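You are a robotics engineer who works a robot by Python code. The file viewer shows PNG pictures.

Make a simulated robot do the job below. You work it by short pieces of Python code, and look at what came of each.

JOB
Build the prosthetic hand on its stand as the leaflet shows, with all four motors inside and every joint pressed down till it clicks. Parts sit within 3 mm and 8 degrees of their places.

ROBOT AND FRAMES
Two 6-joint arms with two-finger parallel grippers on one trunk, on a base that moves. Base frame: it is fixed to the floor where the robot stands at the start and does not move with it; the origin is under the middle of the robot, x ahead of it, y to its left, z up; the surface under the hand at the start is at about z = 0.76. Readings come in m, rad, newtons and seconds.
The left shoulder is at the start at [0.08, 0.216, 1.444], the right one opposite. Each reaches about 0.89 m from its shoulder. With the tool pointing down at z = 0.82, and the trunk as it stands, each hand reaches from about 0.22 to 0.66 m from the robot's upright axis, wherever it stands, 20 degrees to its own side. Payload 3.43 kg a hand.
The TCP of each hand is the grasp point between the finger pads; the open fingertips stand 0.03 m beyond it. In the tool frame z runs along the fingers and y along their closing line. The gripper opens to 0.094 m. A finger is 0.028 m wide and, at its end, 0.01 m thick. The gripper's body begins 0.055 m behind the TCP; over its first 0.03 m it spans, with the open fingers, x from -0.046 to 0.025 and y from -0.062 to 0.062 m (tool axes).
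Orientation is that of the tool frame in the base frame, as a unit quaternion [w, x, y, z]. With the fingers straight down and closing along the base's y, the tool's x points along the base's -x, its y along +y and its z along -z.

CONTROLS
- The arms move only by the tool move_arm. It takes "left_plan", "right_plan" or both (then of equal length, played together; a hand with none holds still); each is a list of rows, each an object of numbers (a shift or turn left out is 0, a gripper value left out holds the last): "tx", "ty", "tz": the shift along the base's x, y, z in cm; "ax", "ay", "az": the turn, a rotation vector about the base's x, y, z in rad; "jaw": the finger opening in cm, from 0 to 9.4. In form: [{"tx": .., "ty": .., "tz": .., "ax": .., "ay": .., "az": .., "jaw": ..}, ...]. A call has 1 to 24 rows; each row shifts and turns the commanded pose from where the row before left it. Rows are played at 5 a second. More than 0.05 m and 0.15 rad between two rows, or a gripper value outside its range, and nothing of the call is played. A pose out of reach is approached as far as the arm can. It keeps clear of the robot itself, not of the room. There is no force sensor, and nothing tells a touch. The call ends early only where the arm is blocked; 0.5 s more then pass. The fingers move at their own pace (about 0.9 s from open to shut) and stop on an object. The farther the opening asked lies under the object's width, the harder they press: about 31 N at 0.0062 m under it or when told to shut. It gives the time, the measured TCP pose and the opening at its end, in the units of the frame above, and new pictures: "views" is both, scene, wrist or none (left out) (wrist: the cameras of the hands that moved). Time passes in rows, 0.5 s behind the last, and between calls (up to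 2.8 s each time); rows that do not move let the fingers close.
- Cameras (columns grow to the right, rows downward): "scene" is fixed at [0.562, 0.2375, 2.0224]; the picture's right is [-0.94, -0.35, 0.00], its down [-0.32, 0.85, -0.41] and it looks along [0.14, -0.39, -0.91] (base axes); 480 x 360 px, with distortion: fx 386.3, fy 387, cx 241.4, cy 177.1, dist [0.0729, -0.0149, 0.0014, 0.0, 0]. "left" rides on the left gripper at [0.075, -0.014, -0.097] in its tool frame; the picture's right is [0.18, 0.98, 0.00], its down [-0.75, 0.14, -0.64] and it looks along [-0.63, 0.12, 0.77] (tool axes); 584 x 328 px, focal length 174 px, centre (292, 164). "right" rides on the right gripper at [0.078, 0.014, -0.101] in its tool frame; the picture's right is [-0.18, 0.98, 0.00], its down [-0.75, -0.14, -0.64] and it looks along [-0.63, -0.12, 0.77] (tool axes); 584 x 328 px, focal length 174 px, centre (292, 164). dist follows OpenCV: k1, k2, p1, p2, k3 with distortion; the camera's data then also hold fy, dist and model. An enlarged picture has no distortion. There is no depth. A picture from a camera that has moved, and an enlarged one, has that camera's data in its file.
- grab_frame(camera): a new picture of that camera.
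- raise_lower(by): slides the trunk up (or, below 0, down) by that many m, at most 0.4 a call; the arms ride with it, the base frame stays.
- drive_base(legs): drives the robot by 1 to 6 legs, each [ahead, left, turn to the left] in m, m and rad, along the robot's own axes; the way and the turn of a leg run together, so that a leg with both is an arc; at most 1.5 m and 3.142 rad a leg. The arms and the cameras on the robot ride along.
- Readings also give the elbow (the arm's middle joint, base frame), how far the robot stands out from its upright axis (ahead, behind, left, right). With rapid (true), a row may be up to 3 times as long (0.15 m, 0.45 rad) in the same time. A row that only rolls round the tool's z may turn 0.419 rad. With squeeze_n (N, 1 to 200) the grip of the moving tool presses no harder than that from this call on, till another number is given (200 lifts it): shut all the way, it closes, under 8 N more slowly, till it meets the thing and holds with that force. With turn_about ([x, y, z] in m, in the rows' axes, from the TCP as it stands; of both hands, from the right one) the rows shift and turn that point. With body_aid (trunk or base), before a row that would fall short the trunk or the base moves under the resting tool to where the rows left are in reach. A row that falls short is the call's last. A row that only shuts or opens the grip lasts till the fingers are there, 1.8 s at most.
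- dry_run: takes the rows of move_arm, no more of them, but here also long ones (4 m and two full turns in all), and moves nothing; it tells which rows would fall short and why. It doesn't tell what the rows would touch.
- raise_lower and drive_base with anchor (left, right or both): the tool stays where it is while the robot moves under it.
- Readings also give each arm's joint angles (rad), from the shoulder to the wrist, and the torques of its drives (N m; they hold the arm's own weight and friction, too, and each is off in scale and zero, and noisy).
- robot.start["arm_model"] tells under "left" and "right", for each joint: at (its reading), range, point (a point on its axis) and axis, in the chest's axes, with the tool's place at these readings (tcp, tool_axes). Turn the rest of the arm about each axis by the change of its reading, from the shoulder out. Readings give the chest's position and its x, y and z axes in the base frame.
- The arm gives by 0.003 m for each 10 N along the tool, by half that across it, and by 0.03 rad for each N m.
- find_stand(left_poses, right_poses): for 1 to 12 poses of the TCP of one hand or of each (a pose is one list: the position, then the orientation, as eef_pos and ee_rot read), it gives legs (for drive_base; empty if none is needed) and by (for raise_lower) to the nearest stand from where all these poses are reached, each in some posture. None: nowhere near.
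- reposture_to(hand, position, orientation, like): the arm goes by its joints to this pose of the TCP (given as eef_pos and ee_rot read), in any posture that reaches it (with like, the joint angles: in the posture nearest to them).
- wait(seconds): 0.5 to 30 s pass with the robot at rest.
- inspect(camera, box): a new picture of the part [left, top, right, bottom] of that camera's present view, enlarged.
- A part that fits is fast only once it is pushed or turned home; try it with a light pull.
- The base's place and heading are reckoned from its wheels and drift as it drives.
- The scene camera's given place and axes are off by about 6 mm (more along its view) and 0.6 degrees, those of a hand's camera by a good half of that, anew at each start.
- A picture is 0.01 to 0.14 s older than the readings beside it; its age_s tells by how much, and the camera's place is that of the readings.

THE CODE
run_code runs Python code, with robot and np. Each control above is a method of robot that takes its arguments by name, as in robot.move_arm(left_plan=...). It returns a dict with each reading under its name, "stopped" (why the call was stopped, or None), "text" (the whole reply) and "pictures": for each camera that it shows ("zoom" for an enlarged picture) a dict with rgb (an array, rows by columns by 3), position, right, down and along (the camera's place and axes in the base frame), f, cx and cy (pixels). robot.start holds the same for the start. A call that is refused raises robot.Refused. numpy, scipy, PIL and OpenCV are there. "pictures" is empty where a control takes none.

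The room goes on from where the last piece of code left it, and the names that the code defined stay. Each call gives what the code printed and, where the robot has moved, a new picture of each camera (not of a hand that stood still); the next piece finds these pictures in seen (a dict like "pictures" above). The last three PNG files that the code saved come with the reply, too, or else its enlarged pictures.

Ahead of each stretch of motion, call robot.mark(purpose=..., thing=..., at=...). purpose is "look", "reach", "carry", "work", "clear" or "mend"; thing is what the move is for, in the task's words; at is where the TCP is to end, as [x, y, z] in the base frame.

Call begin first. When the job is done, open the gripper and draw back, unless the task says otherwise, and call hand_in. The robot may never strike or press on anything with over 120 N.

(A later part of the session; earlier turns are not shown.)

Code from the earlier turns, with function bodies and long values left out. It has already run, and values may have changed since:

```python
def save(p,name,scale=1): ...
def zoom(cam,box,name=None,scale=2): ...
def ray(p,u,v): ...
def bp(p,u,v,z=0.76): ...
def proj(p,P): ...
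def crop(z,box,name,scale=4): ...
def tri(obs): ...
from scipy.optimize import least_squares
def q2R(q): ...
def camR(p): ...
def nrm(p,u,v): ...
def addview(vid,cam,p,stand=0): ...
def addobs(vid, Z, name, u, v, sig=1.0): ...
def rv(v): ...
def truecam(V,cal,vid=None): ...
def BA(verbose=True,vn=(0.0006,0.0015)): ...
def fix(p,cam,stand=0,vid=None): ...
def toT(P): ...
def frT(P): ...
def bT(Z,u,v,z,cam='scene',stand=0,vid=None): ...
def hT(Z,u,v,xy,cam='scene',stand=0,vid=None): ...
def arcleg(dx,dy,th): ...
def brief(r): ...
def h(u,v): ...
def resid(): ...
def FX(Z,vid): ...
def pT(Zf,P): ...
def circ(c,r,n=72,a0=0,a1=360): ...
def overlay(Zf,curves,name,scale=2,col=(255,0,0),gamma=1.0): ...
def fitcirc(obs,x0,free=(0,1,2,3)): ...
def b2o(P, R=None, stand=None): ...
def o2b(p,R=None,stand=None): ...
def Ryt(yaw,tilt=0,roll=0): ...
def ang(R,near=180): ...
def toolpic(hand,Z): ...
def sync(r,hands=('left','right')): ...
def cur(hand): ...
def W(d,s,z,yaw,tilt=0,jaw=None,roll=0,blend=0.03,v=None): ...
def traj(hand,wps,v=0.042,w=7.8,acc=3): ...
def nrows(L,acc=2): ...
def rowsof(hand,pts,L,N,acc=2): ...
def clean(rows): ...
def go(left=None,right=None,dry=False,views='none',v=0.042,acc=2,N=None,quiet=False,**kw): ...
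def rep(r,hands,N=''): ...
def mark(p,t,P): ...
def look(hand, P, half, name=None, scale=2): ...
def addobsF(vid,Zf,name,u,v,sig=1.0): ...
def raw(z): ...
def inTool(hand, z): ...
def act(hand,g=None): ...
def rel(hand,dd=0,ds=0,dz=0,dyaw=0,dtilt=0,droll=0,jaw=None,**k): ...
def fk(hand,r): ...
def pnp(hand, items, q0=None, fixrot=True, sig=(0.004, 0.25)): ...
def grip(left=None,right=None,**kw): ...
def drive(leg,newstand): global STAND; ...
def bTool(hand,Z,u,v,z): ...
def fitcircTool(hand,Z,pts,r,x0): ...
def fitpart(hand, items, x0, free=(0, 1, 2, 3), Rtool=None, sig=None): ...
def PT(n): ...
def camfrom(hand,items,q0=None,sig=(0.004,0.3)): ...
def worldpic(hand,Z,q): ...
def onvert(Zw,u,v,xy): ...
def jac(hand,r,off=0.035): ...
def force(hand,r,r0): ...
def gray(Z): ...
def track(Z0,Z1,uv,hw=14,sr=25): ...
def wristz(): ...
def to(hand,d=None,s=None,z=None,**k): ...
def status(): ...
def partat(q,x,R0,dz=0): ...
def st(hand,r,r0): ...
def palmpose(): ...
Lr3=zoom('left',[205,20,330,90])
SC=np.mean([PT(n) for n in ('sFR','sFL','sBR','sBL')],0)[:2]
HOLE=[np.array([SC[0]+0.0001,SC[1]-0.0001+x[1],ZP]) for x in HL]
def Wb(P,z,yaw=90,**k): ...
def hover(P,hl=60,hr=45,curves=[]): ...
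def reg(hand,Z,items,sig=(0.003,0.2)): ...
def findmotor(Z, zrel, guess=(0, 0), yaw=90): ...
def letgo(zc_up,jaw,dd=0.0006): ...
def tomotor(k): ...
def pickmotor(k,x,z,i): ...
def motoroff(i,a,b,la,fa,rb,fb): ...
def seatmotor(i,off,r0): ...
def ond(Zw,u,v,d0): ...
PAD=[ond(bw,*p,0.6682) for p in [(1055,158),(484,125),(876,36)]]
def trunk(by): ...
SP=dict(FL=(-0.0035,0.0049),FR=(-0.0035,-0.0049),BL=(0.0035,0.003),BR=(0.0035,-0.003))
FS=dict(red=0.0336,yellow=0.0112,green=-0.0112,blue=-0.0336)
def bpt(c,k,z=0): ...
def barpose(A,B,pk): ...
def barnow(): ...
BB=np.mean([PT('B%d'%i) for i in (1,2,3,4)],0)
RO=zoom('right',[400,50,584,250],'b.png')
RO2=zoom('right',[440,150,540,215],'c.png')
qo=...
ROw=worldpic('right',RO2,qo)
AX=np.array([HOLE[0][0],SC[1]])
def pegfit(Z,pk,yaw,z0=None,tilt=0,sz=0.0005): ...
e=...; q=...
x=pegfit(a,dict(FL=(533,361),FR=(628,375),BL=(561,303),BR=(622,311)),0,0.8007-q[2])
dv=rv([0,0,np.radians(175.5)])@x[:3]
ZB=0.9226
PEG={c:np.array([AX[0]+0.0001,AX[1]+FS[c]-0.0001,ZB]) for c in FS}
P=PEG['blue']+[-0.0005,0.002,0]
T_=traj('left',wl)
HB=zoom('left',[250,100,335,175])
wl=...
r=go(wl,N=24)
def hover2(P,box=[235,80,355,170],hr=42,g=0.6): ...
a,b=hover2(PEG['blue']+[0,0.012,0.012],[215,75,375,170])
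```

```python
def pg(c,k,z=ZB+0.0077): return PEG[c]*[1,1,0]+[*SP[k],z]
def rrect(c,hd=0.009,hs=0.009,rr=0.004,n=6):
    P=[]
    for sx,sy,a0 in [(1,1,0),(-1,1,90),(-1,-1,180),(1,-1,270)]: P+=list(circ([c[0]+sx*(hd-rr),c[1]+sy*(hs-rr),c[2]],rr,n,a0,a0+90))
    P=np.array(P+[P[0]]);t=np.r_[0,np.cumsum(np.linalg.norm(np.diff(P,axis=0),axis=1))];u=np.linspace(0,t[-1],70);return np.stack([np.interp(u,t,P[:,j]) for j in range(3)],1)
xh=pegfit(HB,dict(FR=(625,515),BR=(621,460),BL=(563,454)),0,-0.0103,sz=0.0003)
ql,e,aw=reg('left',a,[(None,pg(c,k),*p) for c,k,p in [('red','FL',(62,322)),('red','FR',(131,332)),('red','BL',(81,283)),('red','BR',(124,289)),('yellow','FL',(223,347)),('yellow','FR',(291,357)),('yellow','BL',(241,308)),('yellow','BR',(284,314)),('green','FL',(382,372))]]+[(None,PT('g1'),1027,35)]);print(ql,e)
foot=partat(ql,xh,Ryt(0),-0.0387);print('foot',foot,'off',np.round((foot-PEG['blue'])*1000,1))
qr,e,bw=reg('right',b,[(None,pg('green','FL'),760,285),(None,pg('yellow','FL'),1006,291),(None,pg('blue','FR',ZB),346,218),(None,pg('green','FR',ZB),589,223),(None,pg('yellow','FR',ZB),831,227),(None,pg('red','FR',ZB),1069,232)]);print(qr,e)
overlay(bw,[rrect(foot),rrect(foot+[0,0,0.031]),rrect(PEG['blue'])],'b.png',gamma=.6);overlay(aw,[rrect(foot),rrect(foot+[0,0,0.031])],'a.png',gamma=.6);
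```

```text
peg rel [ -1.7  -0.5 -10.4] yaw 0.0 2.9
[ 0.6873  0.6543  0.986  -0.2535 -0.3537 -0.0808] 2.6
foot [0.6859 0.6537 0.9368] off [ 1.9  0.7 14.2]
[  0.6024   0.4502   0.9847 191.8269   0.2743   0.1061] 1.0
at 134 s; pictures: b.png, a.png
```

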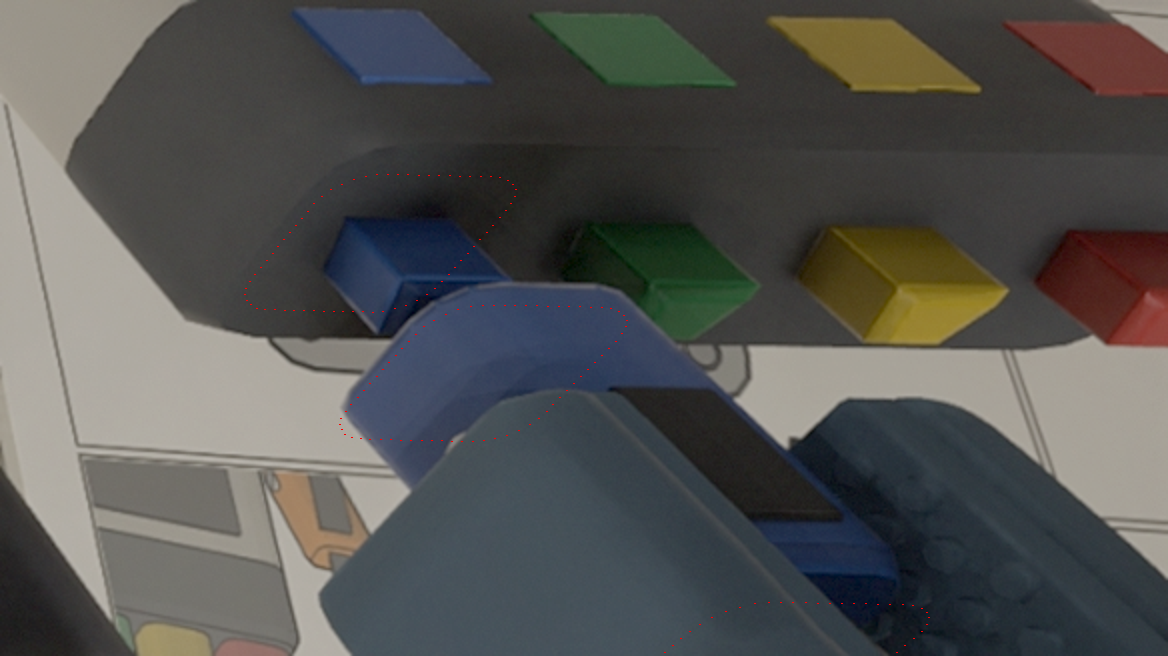

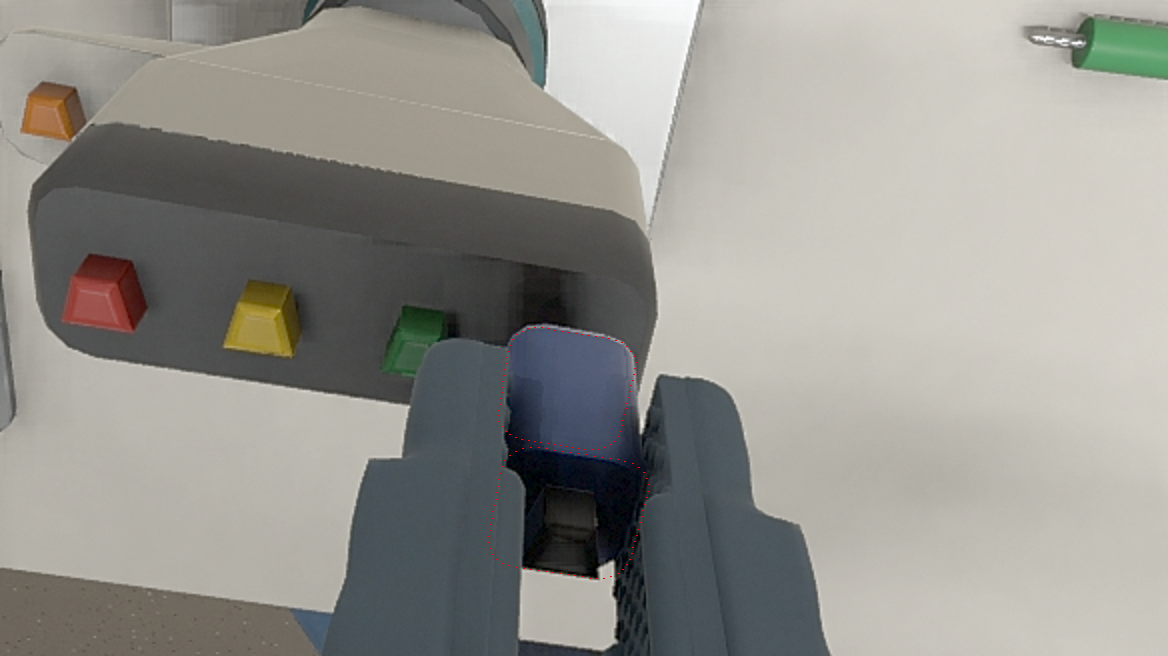

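```python
Lw3=FX(Lr3,'LE');Q=rv([0,0,np.radians(3.2)])
print([np.round((Q@(toT(bp(Lw3,*h(*p),0.792))-BB))[:2]*1000,1).tolist() for p in [(489,190),(482,295),(500,142),(520,368),(625,402),(660,402),(690,370),(702,345),(718,230),(490,335)]])
def fitfoot(obs,x0,shape=lambda c:rrect(c),prior=None):
    def dist(Zw,c,pts):
        L=pT(Zw,c);out=[]
        for p in pts:
            p=np.array(h(*p));A=L[:-1];D=L[1:]-A;t=np.clip(((p-A)*D).sum(1)/((D*D).sum(1)+1e-9),0,1);out.append(np.linalg.norm(A+D*t[:,None]-p,axis=1).min())
        return out
    f=lambda x:np.r_[sum([dist(Zw,shape(x+[0,0,dz]),pts) for Zw,dz,pts in obs],[]),(x-np.array(x0))/0.004]
    s=least_squares(f,x0,x_scale=.001,diff_step=1e-5);return s.x,np.round(s.fun[:-3],1)
ql,e,aw=reg('left',a,[(None,pg(c,k),*p) for c,k,p in [('red','FL',(62,322)),('red','FR',(131,332)),('red','BL',(81,283)),('red','BR',(124,289)),('yellow','FL',(223,347)),('yellow','FR',(291,357)),('yellow','BL',(241,308)),('yellow','BR',(284,314)),('green','FL',(382,372))]]);print(ql,e,act('left'))
for hd_ in (0.009,0.0095):
    f,e=fitfoot([(bw,0,[(510,283),(590,286),(352,397),(402,328),(440,300)]),(aw,0,[(550,326),(605,334),(520,331),(630,347)])],PEG['blue']+[0,0,0.012],lambda c:rrect(c,hd_,0.009));print(np.round((f-PEG['blue'])*1000,1),e)
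```

```text
[[-9.4, 3.2], [-9.1, -4.2], [-8.9, 6.6], [-5.3, -8.7], [3.9, -9.1], [6.9, -8.4], [9.0, -5.4], [9.6, -3.3], [9.3, 5.0], [-8.1, -6.9]]
[ 0.6875  0.6542  0.9864 -0.1373 -0.492  -0.0658] 2.7 [ 0.685   0.6548  0.9854 -0.1388 -0.4839 -0.0109]
[ 1.3  1.5 12.6] [2.  1.3 3.6 0.7 0.5 1.2 1.9 1.7 3.6]
[ 1.2  1.1 13. ] [1.3 0.6 3.  1.5 0.4 0.6 1.2 1.3 1.9]
at 134 s; pictures: none, as the robot has not moved
```

```python
def rr2(c): return rrect(c,0.0094,0.009,0.0048)
def engage(dd,ds,dz,r0):
    r=go([rel('left',dd,ds,-0.002,blend=0.001),rel('left',dd,ds,-dz)],v=0.006,acc=1,quiet=True);return r,st('left',r,r0)
r0=r
mark('carry','blue finger base',[*PEG['blue'][:2],0.973])
r,F=engage(-0.0005,-0.0011,0.009,r0)
b2=look('right',PEG['blue']+[0,0.012,0.012],42);overlay(b2,[],'b.png',gamma=.6);
```

```text
cmd [0.683 0.654 0.979] read [0.682  0.6537 0.9774] F [-0.9  0.2  1.5] open 0.0172 [-0.18, 11.43, 0.34, 9.45, -0.34, 0.25, 0.01]
at 135 s; pictures: scene, left, b.png
```

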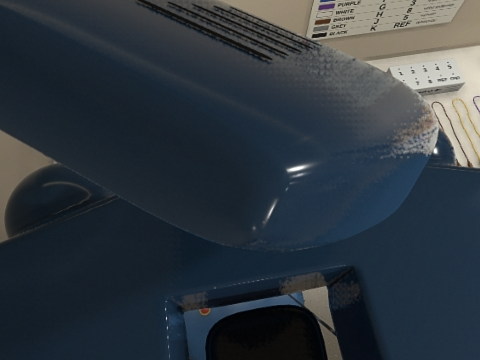

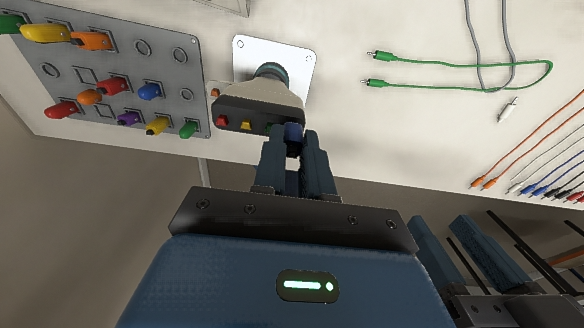

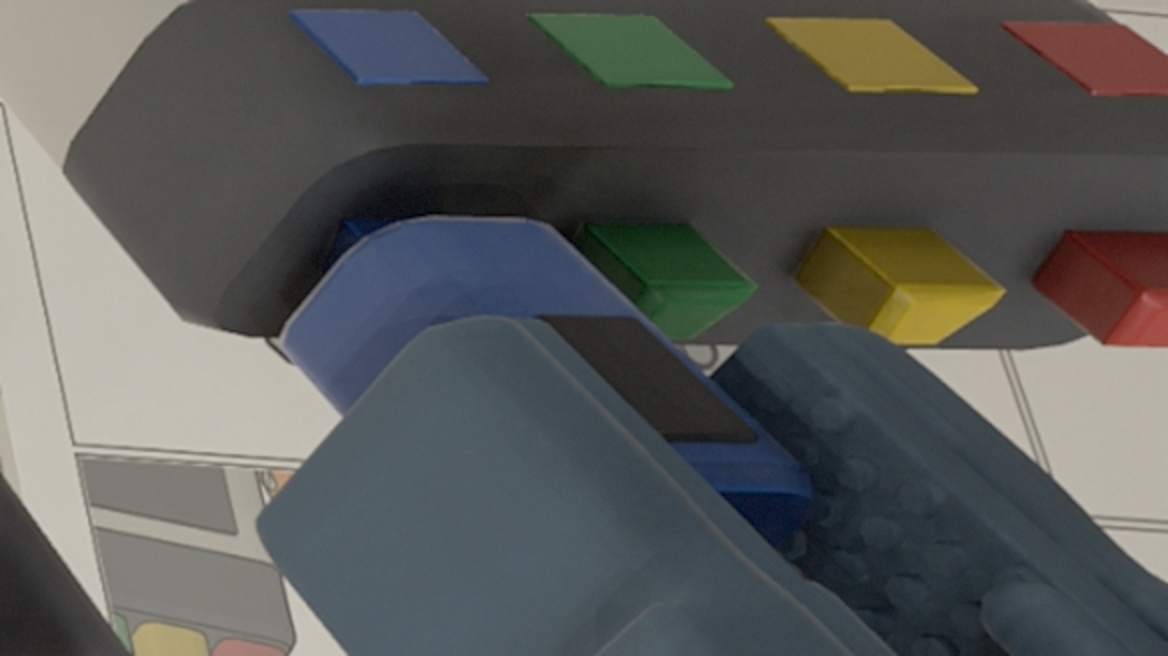

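```python
def press(gap,r0,over=0.0105):
    r=go([rel('left',0,0,-gap,blend=0.002),rel('left',-0.001,0,-gap-over)],v=0.006,acc=1,quiet=True);return r,st('left',r,r0)
mark('work','blue finger base',[*PEG['blue'][:2],0.971])
r,F=press(0.0056,r0)
b2=look('right',PEG['blue']+[0,0.012,0.012],42);overlay(b2,[],'b.png',gamma=.6);
```

```text
cmd [0.682  0.654  0.9629] read [0.6826 0.6527 0.971 ] F [-2.3  2.7 27.5] open 0.0172 [-0.87, 3.81, 0.73, -0.4, 0.17, 0.49, 0.09]
at 136 s; pictures: scene, left, b.png
```

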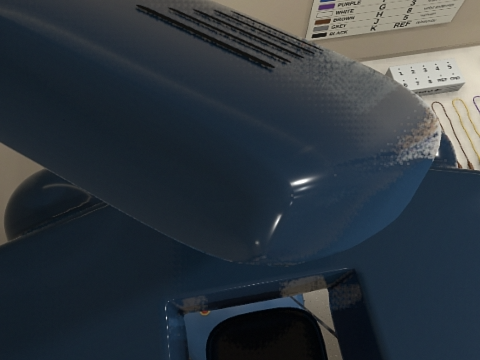

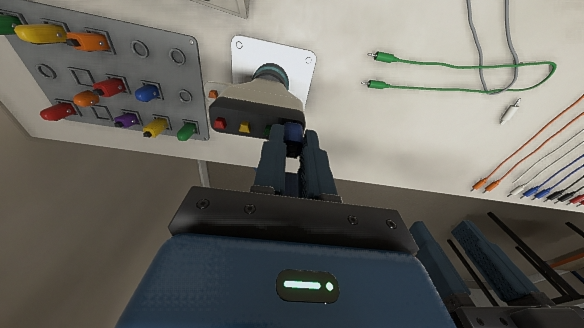

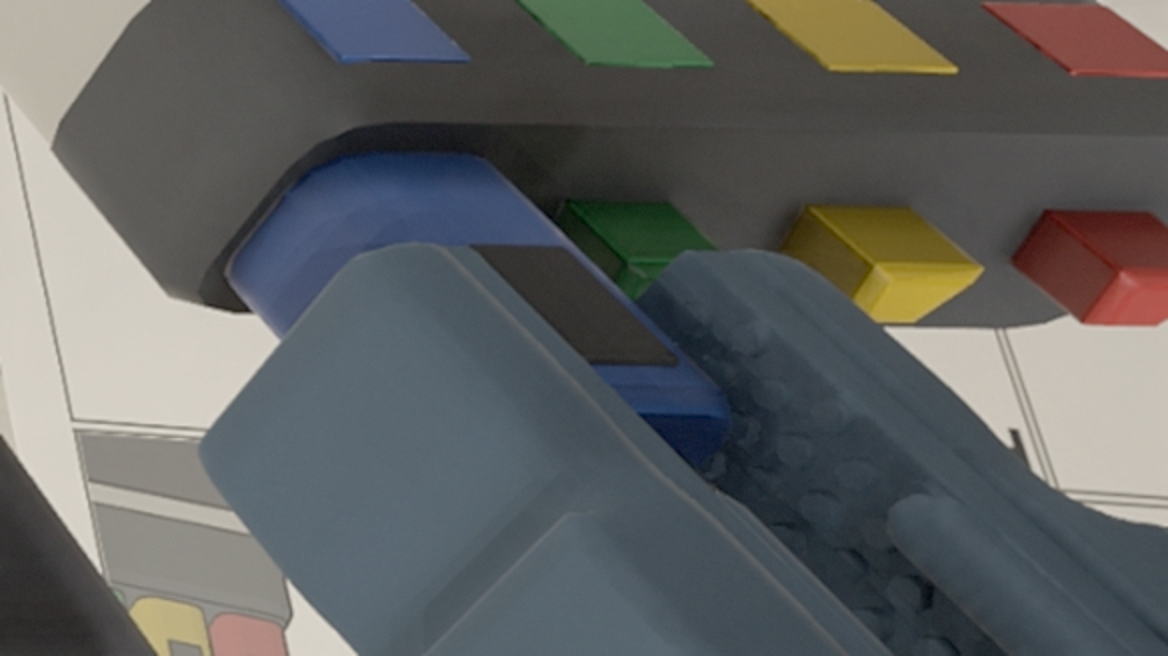

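```python
BASE=dict(green=np.array([0.6941,1.0417,0.8119]),yellow=np.array([0.5744,0.8841,0.8144]),red=np.array([0.634,0.9366,0.8103]))
BL=np.array([0.0,0.0012,0.0018])
def topart(name,P,zh,zup,jaw=0.034,off=0.002,dry=False,first=None):
    mark('reach',name,[P[0],P[1]+off,zh]);c=cur('left')
    wl=[to('left',z=zup,blend=0.012),W(0.682,0.80,zup-0.003,max(c[3],60) if c[3]<90 else 90,jaw=jaw,blend=0.04),Wb(P+[0,off,0],zh+0.04,blend=0.025),Wb(P+[0,off,0],zh)]
    go(wl+[Wb(P+[0,off,0],zh-0.035)],dry=True)
    if dry: return
    r=go(wl);a=look('left',P,55);overlay(a,[],'a.png',gamma=.55);return r,a
mark('clear','blue finger base',[*PEG['blue'][:2],1.0]);letgo(0.0088,0.028,0.0008)
topart('green finger base',BASE['green'],0.856,1.003,dry=True)
```

```text
left opening 0.0285 t 137.3 None
18 rows; every row is in reach
at 137 s; pictures: scene, left
```

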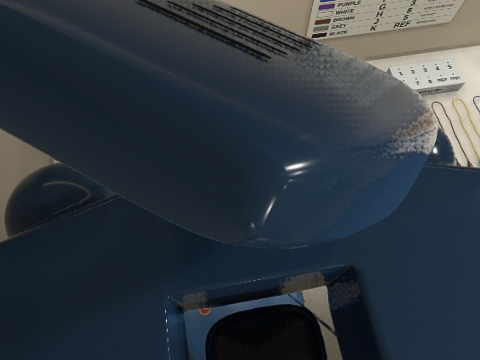

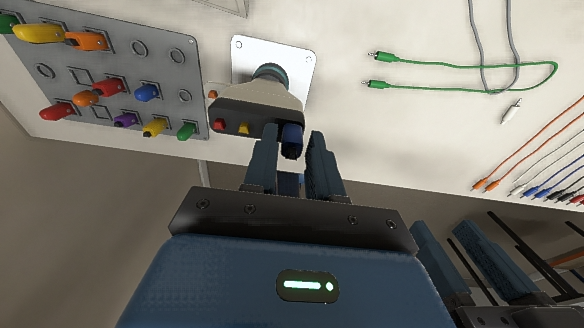

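```python
r,a=topart('green finger base',BASE['green'],0.856,1.004)
b=look('right',PEG['blue']+[0,0.012,0.02],45);overlay(b,[],'b.png',gamma=.6);BLUEZ=b
```

```text
18 rows; every row is in reach
left 17 t 141.3 at [0.6917 1.0436 0.8558] [89.5 -0.2 -0.3] err mm [-2.4 -1.3 -2. ] open 0.0333 chest z 1.4575 
   q [0.506, 0.476, 0.0, 0.916, 0.0, -1.388, -2.091] tq [-0.3, 13.31, -0.01, 8.86, -0.13, 0.09, 0.0]
at 141 s; pictures: scene, left, a.png, b.png
```

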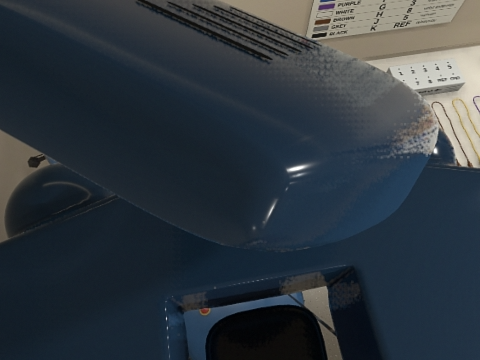

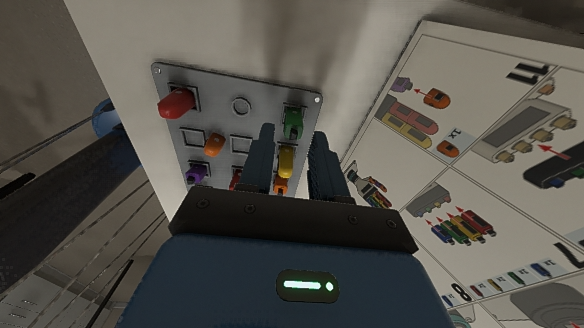

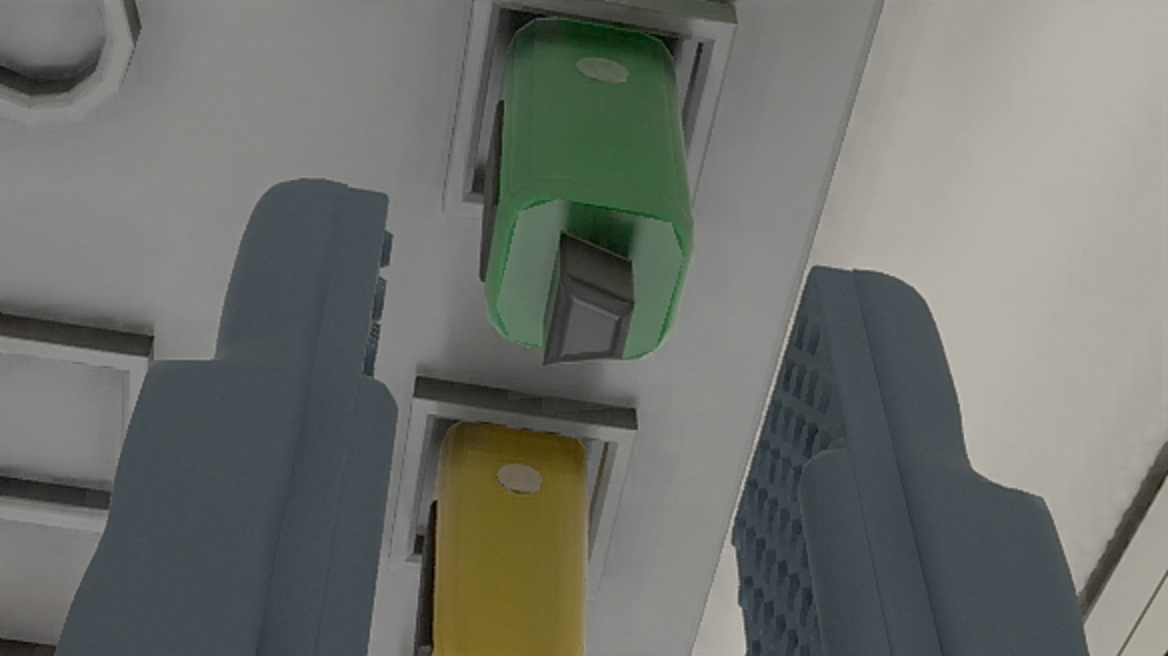

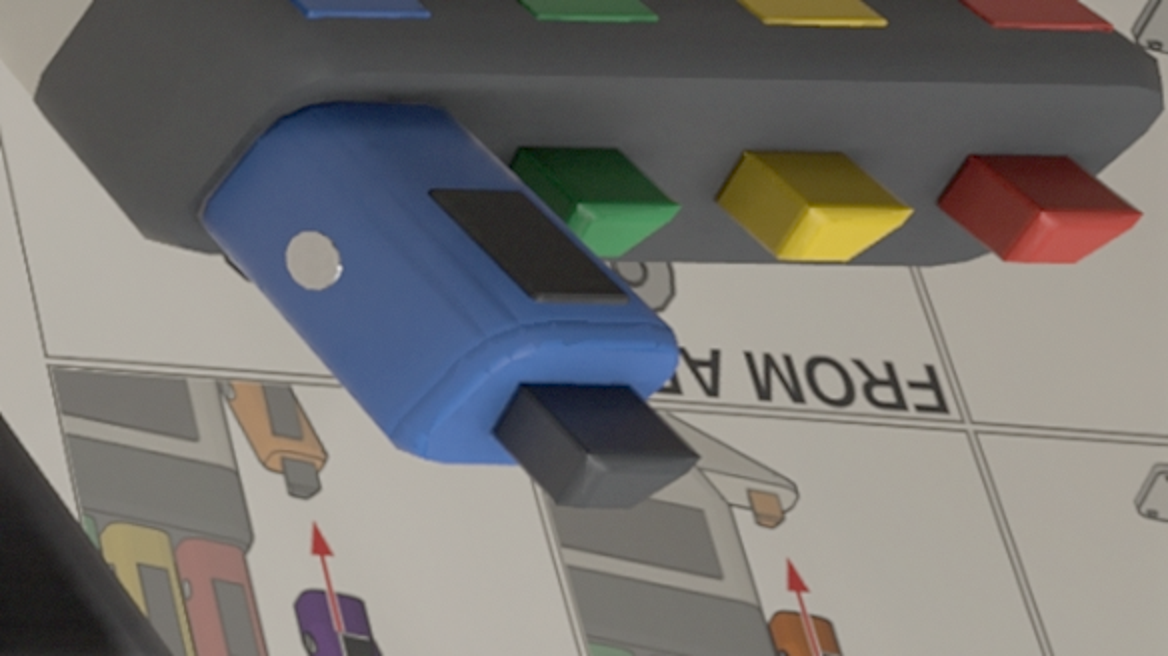

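```python
def znow(r): return (o2b(np.array(r['left_eef_pos']))[2]+act('left')[2]+2*(cur('left')[2]-BL[2]))/4
def take(name,x,zt,z,off=0.002,jaw=0.031):
    c=cur('left');mark('reach',name,[c[0],c[1],zt])
    r=go([rel('left',x[0]*.75,(x[1]+off)*.75,zt-z,x[3]*.7,jaw=jaw)],v=0.02,quiet=True);r=grip(left=0);rep(r,['left'])
    H=zoom('left',[250,100,335,175]);overlay(H,[],'c.png',gamma=.5);return H
def bring(name,P,zh,ztr,off=0.002,far=False,bias=(-0.0008,0.0018,0.0025)):
    Pc=np.array([P[0]+bias[0],P[1]+off+bias[1]]);mark('carry',name,[P[0],P[1]+off,zh]);c=cur('left')
    wl=[to('left',z=0.885,blend=0.03),W(0.678,0.80,ztr-0.004,90,blend=0.035),W(*Pc,ztr,90,blend=0.008),W(*Pc,zh+bias[2],90)]
    d=go(wl,dry=True)
    if 'every row' not in d['text']: return
    return go(wl)
z=znow(r);x=pegfit(a,dict(FL=(559,273),FR=(542,365),BL=(633,303),BR=(623,359)),90,0.8119-z)
H=take('green finger base',x,0.818,z)
r=bring('green finger base',PEG['green'],ZB+0.014+0.056,1.003)
a,b=hover2(PEG['green']+[0,0.012,0.012],[225,60,365,170])
```

```text
peg rel [  2.2  -3.6 -43.8] yaw 1.3 0.9
left opening 0.0177 t 143.2 None
left  t 143.2 at [0.6943 1.043  0.8165] [91.   0.  -0.1] err mm [-1.5 -0.7 -3.5] open 0.0177 chest z 1.4575 
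   q [0.503, 0.569, 0.0, 0.628, 0.0, -1.196, -2.065] tq [0.21, 14.52, 0.06, 8.24, -0.12, 0.04, -0.04]
13 rows; every row is in reach
left 13 t 146.3 at [0.6848 0.6756 0.9956] [90.  0.  0.] err mm [ 1.6 -3.7  0.5] open 0.0177 chest z 1.4575 
   q [-0.276, 0.293, 0.0, 1.646, 0.0, -1.937, -1.304] tq [0.1, 10.72, 0.64, 10.51, 0.03, 0.08, -0.03]
at 146 s; pictures: scene, left, c.png, a.png, b.png
```

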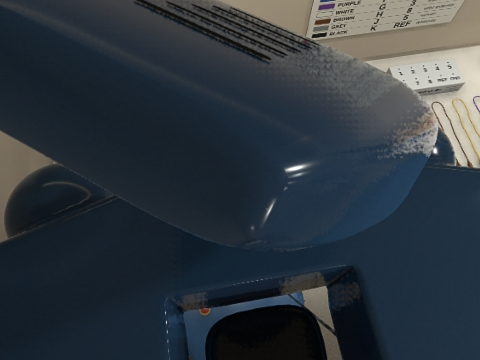

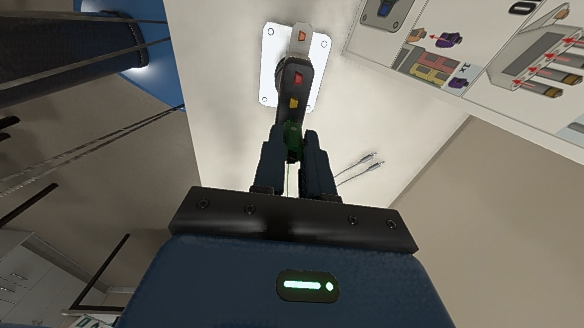

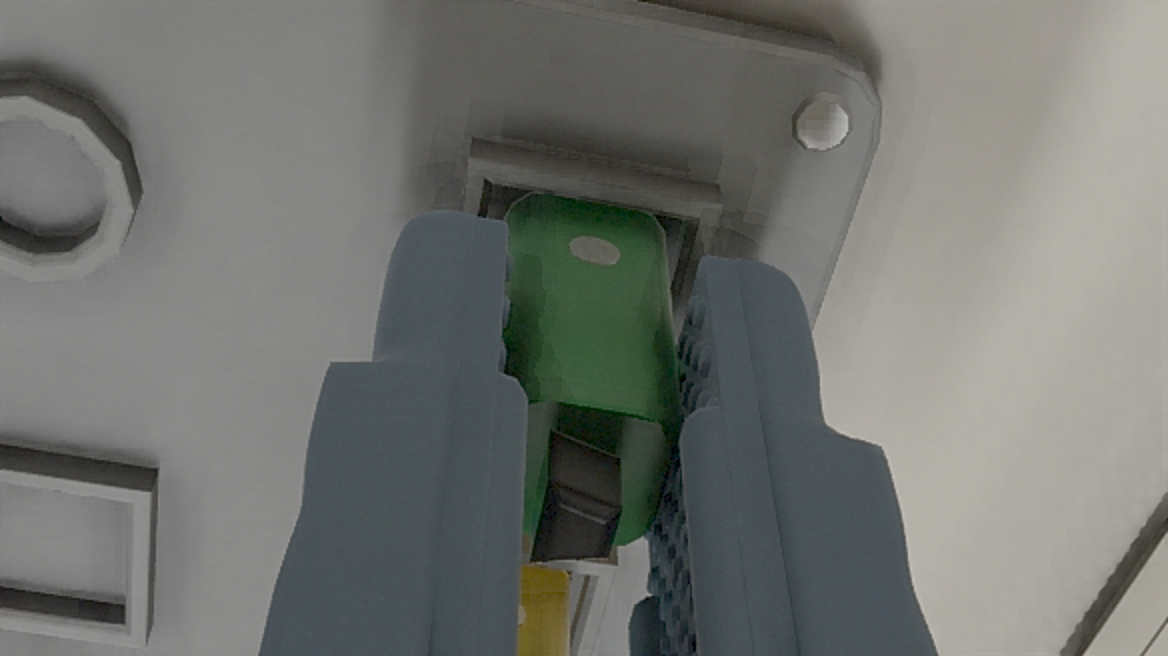

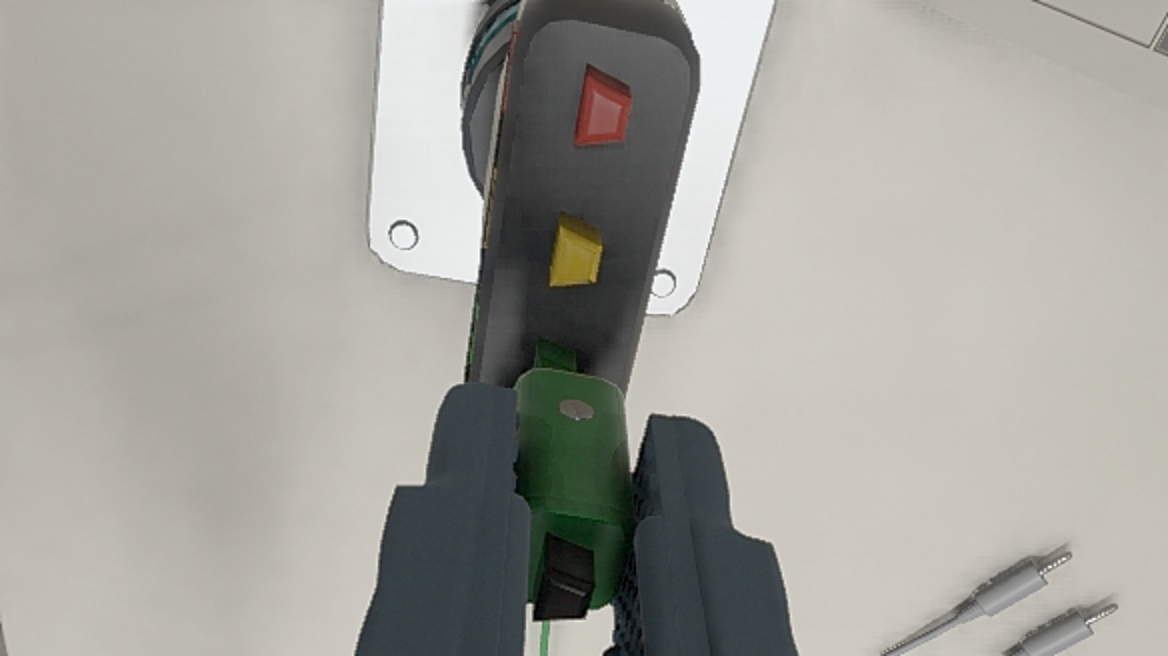

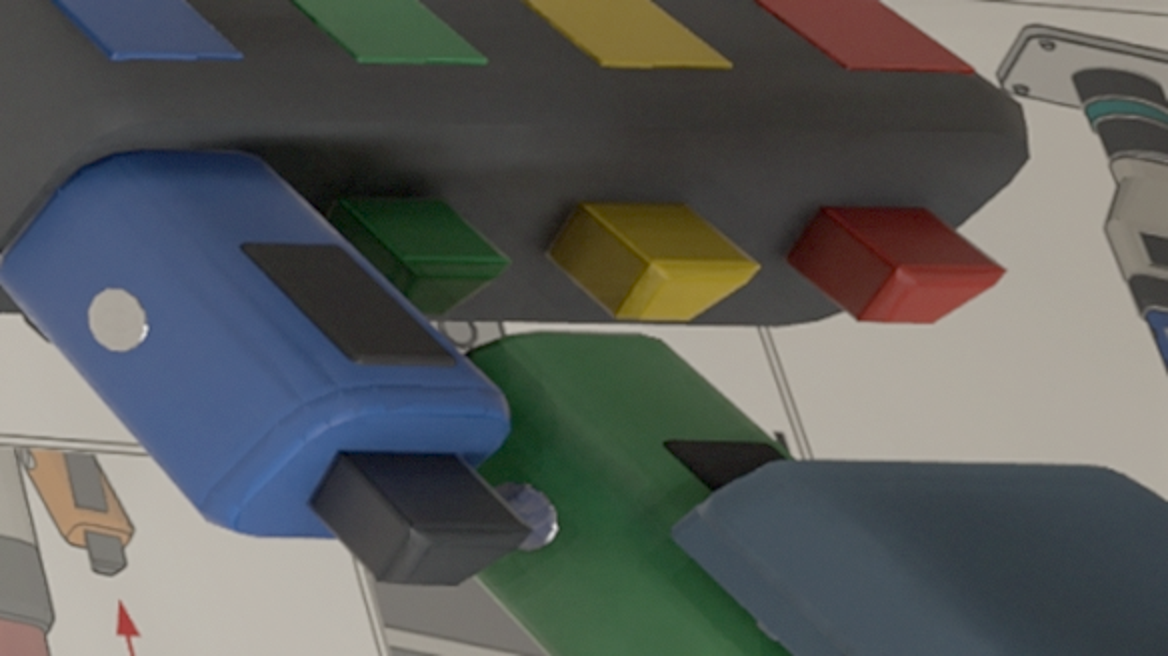

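```python
def LP(lst): return [(None,(pg(*k) if isinstance(k,tuple) else PT(k) if isinstance(k,str) else k),*p) for k,p in lst]
def footoff(T,a,b,la,lb,fa,fb,z0=0.016,shape=rr2):
    ql,e1,aw=reg('left',a,LP(la));qr,e2,bw=reg('right',b,LP(lb))
    f,e=fitfoot([(bw,0,fb),(aw,0,fa)],T+[0,0,z0],shape);print('tool',ql,e1,e2,'\noff',np.round((f-T)*1000,1),e,'foot-tcp',np.round((f-ql[:3])*1000,1))
    return f-T,aw,bw,ql
off,aw,bw,ql=footoff(PEG['green'],a,b,[(('red','FL'),(584,84)),(('red','FR'),(575,146)),(('red','BL'),(631,101)),(('red','BR'),(626,140)),(('yellow','FL'),(557,235)),(('yellow','FR'),(550,287)),(('yellow','BL'),(602,250)),(('yellow','BR'),(598,283)),('sFR',(403,237)),('sBR',(663,284))],
 [(('yellow','FL'),(760,267)),(('red','FL'),(1005,270)),(('green','FL'),(510,263)),(('green','FR',ZB),(340,198)),(('yellow','FR',ZB),(582,203)),(('red','FR',ZB),(823,207))],[(545,369),(595,376),(519,380),(622,392)],[(545,332),(630,335),(470,350),(505,336)])
xh=pegfit(H,dict(FL=(550,482),FR=(531,562),BL=(621,510),BR=(610,556)),90,0.8119-0.817,sz=0.0004)
print('by held peg',np.round((partat(ql,xh,Ryt(90),-0.0499)-PEG['green'])*1000,1))
```

```text
tool [ 0.6859  0.6786  0.9956 89.8619  0.1048 -0.0214] 2.5 1.1 
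off [ 2.5 -0.3 19.3] [0.3 1.  0.4 0.4 0.1 0.5 0.7 0.7] foot-tcp [  0.6  -3.4 -53.7]
peg rel [ 0.2 -2.8 -5.2] yaw -0.1 1.3
by held peg [ 2.1  0.3 17.9]
at 146 s; pictures: none, as the robot has not moved
```

```python
def seat(name,T,dd,ds,gap,r0,hr=45):
    c=cur('left');mark('carry',name,[c[0],c[1],c[2]-gap])
    first=max(0.002,gap-0.0125)
    r=go([rel('left',dd,ds,-first,blend=0.0015),rel('left',dd,ds,-(gap-0.004))],v=0.007,acc=1,quiet=True);F=st('left',r,r0)
    if F[2]<3.5:
        mark('work',name,[c[0],c[1],c[2]-gap]);r,F=press(0.004,r0)
    else: print('RESISTS')
    b=look('right',T+[0,0.012,0.012],hr);overlay(b,[],'b.png',gamma=.6);return r,b
r0=r;r,b=seat('green finger base',PEG['green'],-0.0016,0,0.0187,r0)
```

```text
cmd [0.6816 0.6793 0.9804] read [0.6812 0.6769 0.9785] F [ 0.  -0.1  0.8] open 0.0177 [0.01, 11.56, 0.4, 9.49, -0.01, -0.01, 0.02]
cmd [0.6806 0.6793 0.9659] read [0.6816 0.6765 0.9769] F [-1.   2.1 33. ] open 0.0177 [-0.98, 0.68, 0.13, -2.11, 0.41, 0.13, 0.03]
at 148 s; pictures: scene, left, b.png
```

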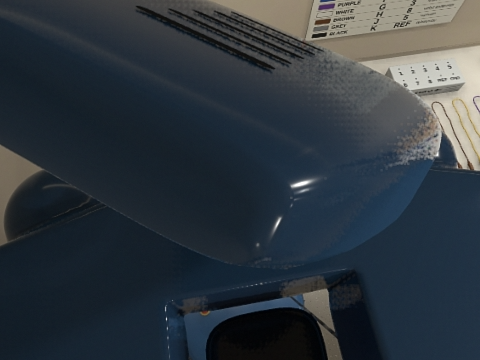

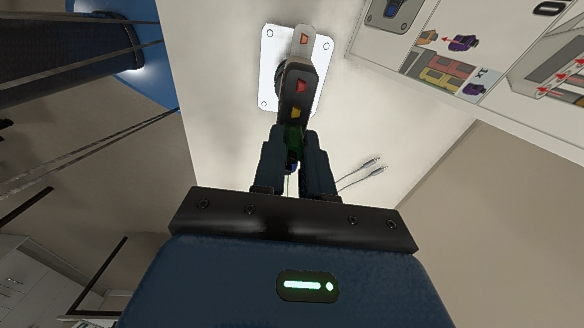

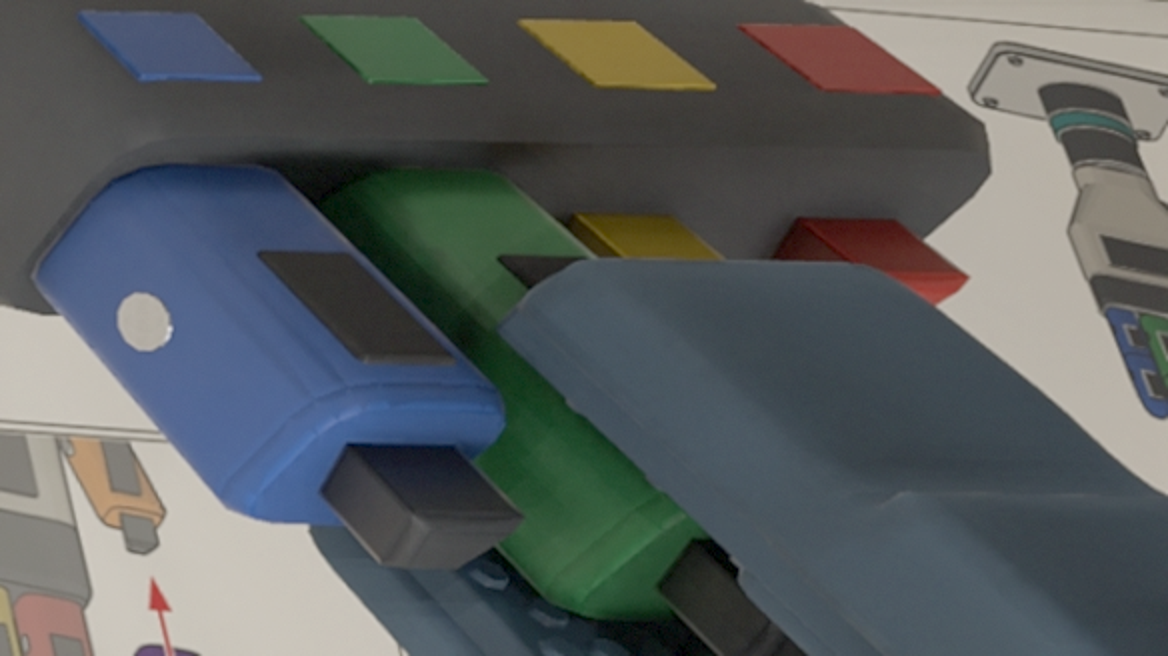

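```python
mark('clear','green finger base',[*PEG['green'][:2],1.0]);letgo(0.0112,0.031,0.0006)
r,a=topart('yellow finger base',BASE['yellow'],0.858,1.0)
```

```text
left opening 0.031 t 150.2 None
11 rows; every row is in reach
left 11 t 152.9 at [0.5747 0.8847 0.8565] [89.9 -0.2  0.2] err mm [ 0.3 -2.6 -3.3] open 0.0336 chest z 1.4579 
   q [0.262, -0.051, 0.0, 1.637, -0.002, -1.587, -1.845] tq [-0.89, 6.49, 0.69, 9.61, -0.19, 0.05, 0.02]
at 153 s; pictures: scene, left, a.png
```

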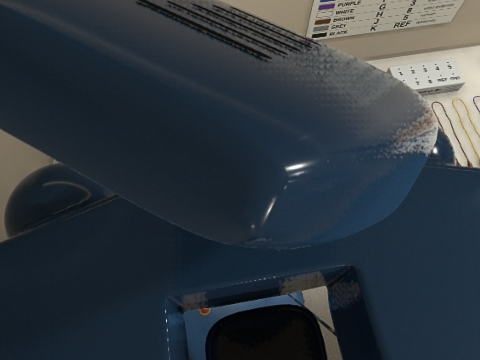

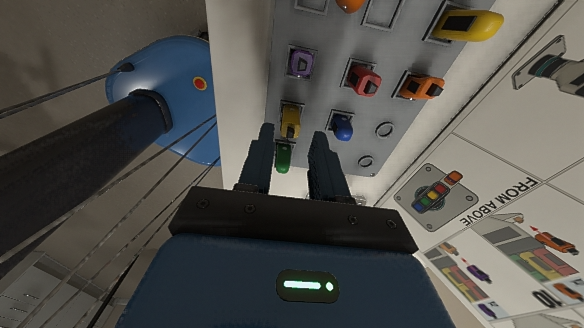

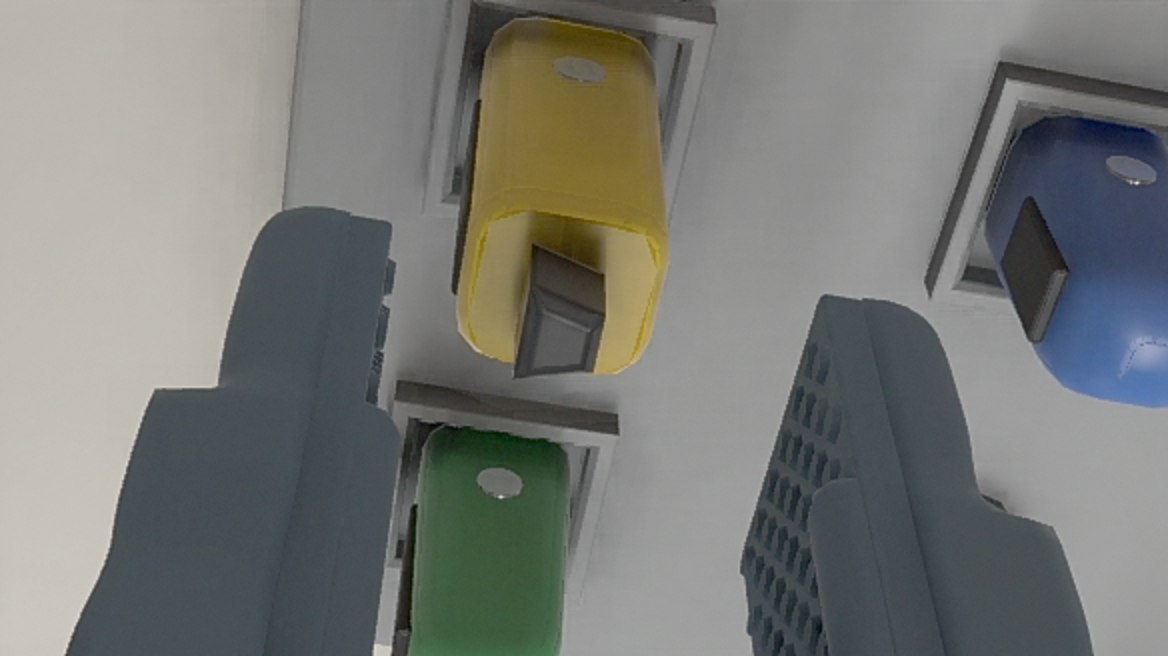

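```python
KY=dict(g=robot.grab_frame(camera='left')['pictures']['left'],z=zoom('left',[270,0,510,135]),a=a)
z=znow(r);x=pegfit(a,dict(FL=(530,285),FR=(513,378),BL=(605,315),BR=(594,371)),90,0.8144-z)
H=take('yellow finger base',x,0.8205,z)
BI=(-0.0026,0.003,0.0015)
r=bring('yellow finger base',PEG['yellow'],ZB+0.014+0.0585,1.005,bias=BI)
a,b=hover2(PEG['yellow']+[0,0.006,0.012],[225,60,365,170])
```

```text
peg rel [ -1.3  -2.2 -43.3] yaw 0.9 0.6
left opening 0.0181 t 155.1 None
left  t 155.1 at [0.5739 0.8863 0.8197] [90.7 -0.1 -0. ] err mm [ 0.5 -0.8 -2.9] open 0.0181 chest z 1.4579 
   q [0.265, -0.038, 0.0, 1.508, 0.0, -1.466, -1.834] tq [0.27, 6.65, 0.72, 9.37, -0.06, 0.08, -0.13]
10 rows; every row is in reach
left 10 t 157.5 at [0.681  0.6999 0.9949] [90.2 -0.2 -0.3] err mm [-0.4 -2.9 -1.7] open 0.0181 chest z 1.4579 
   q [-0.23, 0.262, 0.0, 1.684, -0.005, -1.943, -1.349] tq [-0.12, 10.92, 0.55, 9.59, 0.02, 0.12, 0.05]
at 158 s; pictures: scene, left, c.png, a.png, b.png
```

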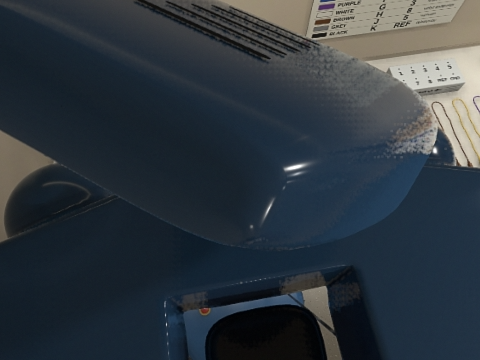

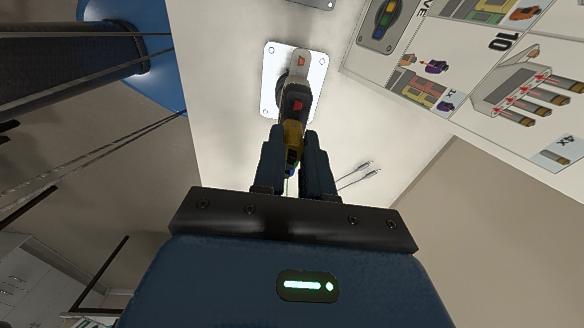

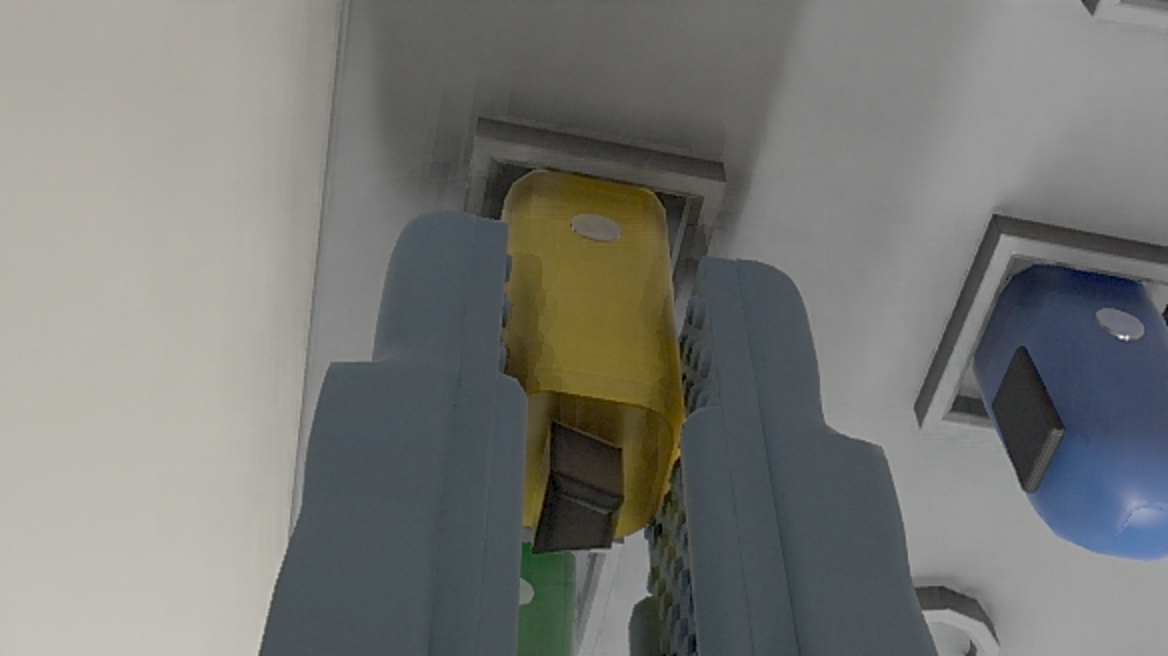

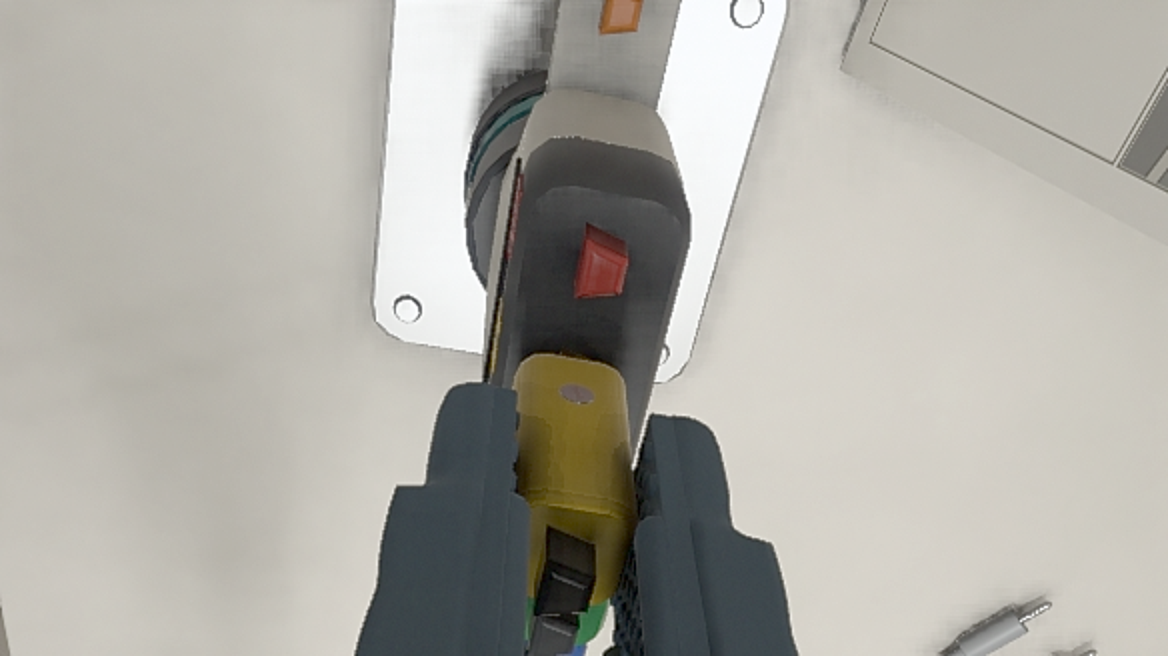

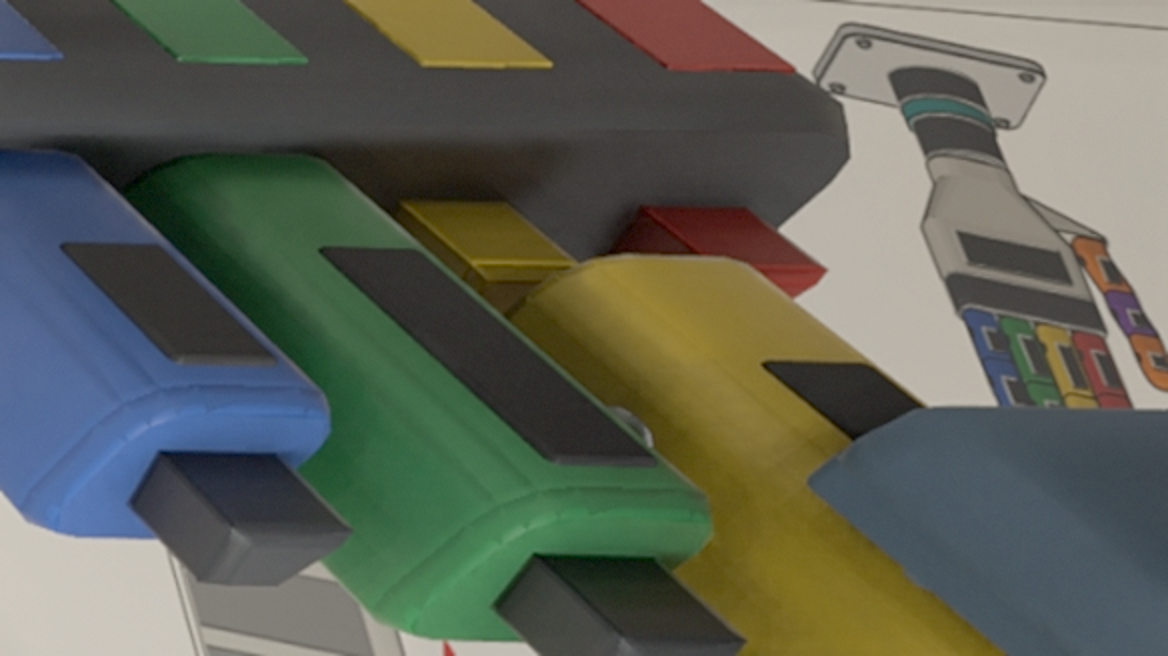

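```python
off,aw,bw,ql=footoff(PEG['yellow'],a,b,[(('red','FL'),(582,247)),(('red','FR'),(574,299)),(('red','BL'),(628,262)),(('red','BR'),(622,295)),('sFR',(407,310)),('sBL',(747,11))],
 [(('red','FL'),(827,270)),(('yellow','FR',ZB),(402,201)),(('red','FR',ZB),(646,207)),(('yellow','FL',ZB),(506,202)),(('red','FL',ZB),(749,209))],[(546,353),(592,360),(518,366),(622,376)],[(625,254),(715,256),(585,260),(545,282)])
xh=pegfit(H,dict(FL=(552,472),FR=(532,554),BL=(623,501),BR=(611,548)),90,0.8144-0.820,sz=0.0004)
print('by held peg',np.round((partat(ql,xh,Ryt(90),-0.0524)-PEG['yellow'])*1000,1))
```

```text
tool [ 0.6815  0.7017  0.9946 90.254  -0.1183 -0.1853] 2.3 1.4 
off [-2.1  1.5 14.2] [0.1 0.4 0.8 0.3 0.1 0.2 0.2 0. ] foot-tcp [  0.5  -2.3 -57.8]
peg rel [ 0.2 -2.1 -5.7] yaw -0.5 1.1
by held peg [-2.1  1.9 14. ]
at 158 s; pictures: none, as the robot has not moved
```

```python
r0=r;r,b=seat('yellow finger base',PEG['yellow'],0.0017,-0.0013,0.0136,r0)
```

```text
cmd [0.6831 0.7016 0.987 ] read [0.6824 0.6987 0.9842] F [-0.4 -0.4 -0.6] open 0.0181 [0.04, 11.34, 0.83, 9.82, -0.1, 0.19, -0.05]
cmd [0.6821 0.7016 0.9725] read [0.6823 0.6999 0.9798] F [-1.5 -1.4 24.5] open 0.0181 [0.5, 3.46, 0.02, 0.32, -0.4, 0.15, -0.12]
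at 160 s; pictures: scene, left, b.png
```

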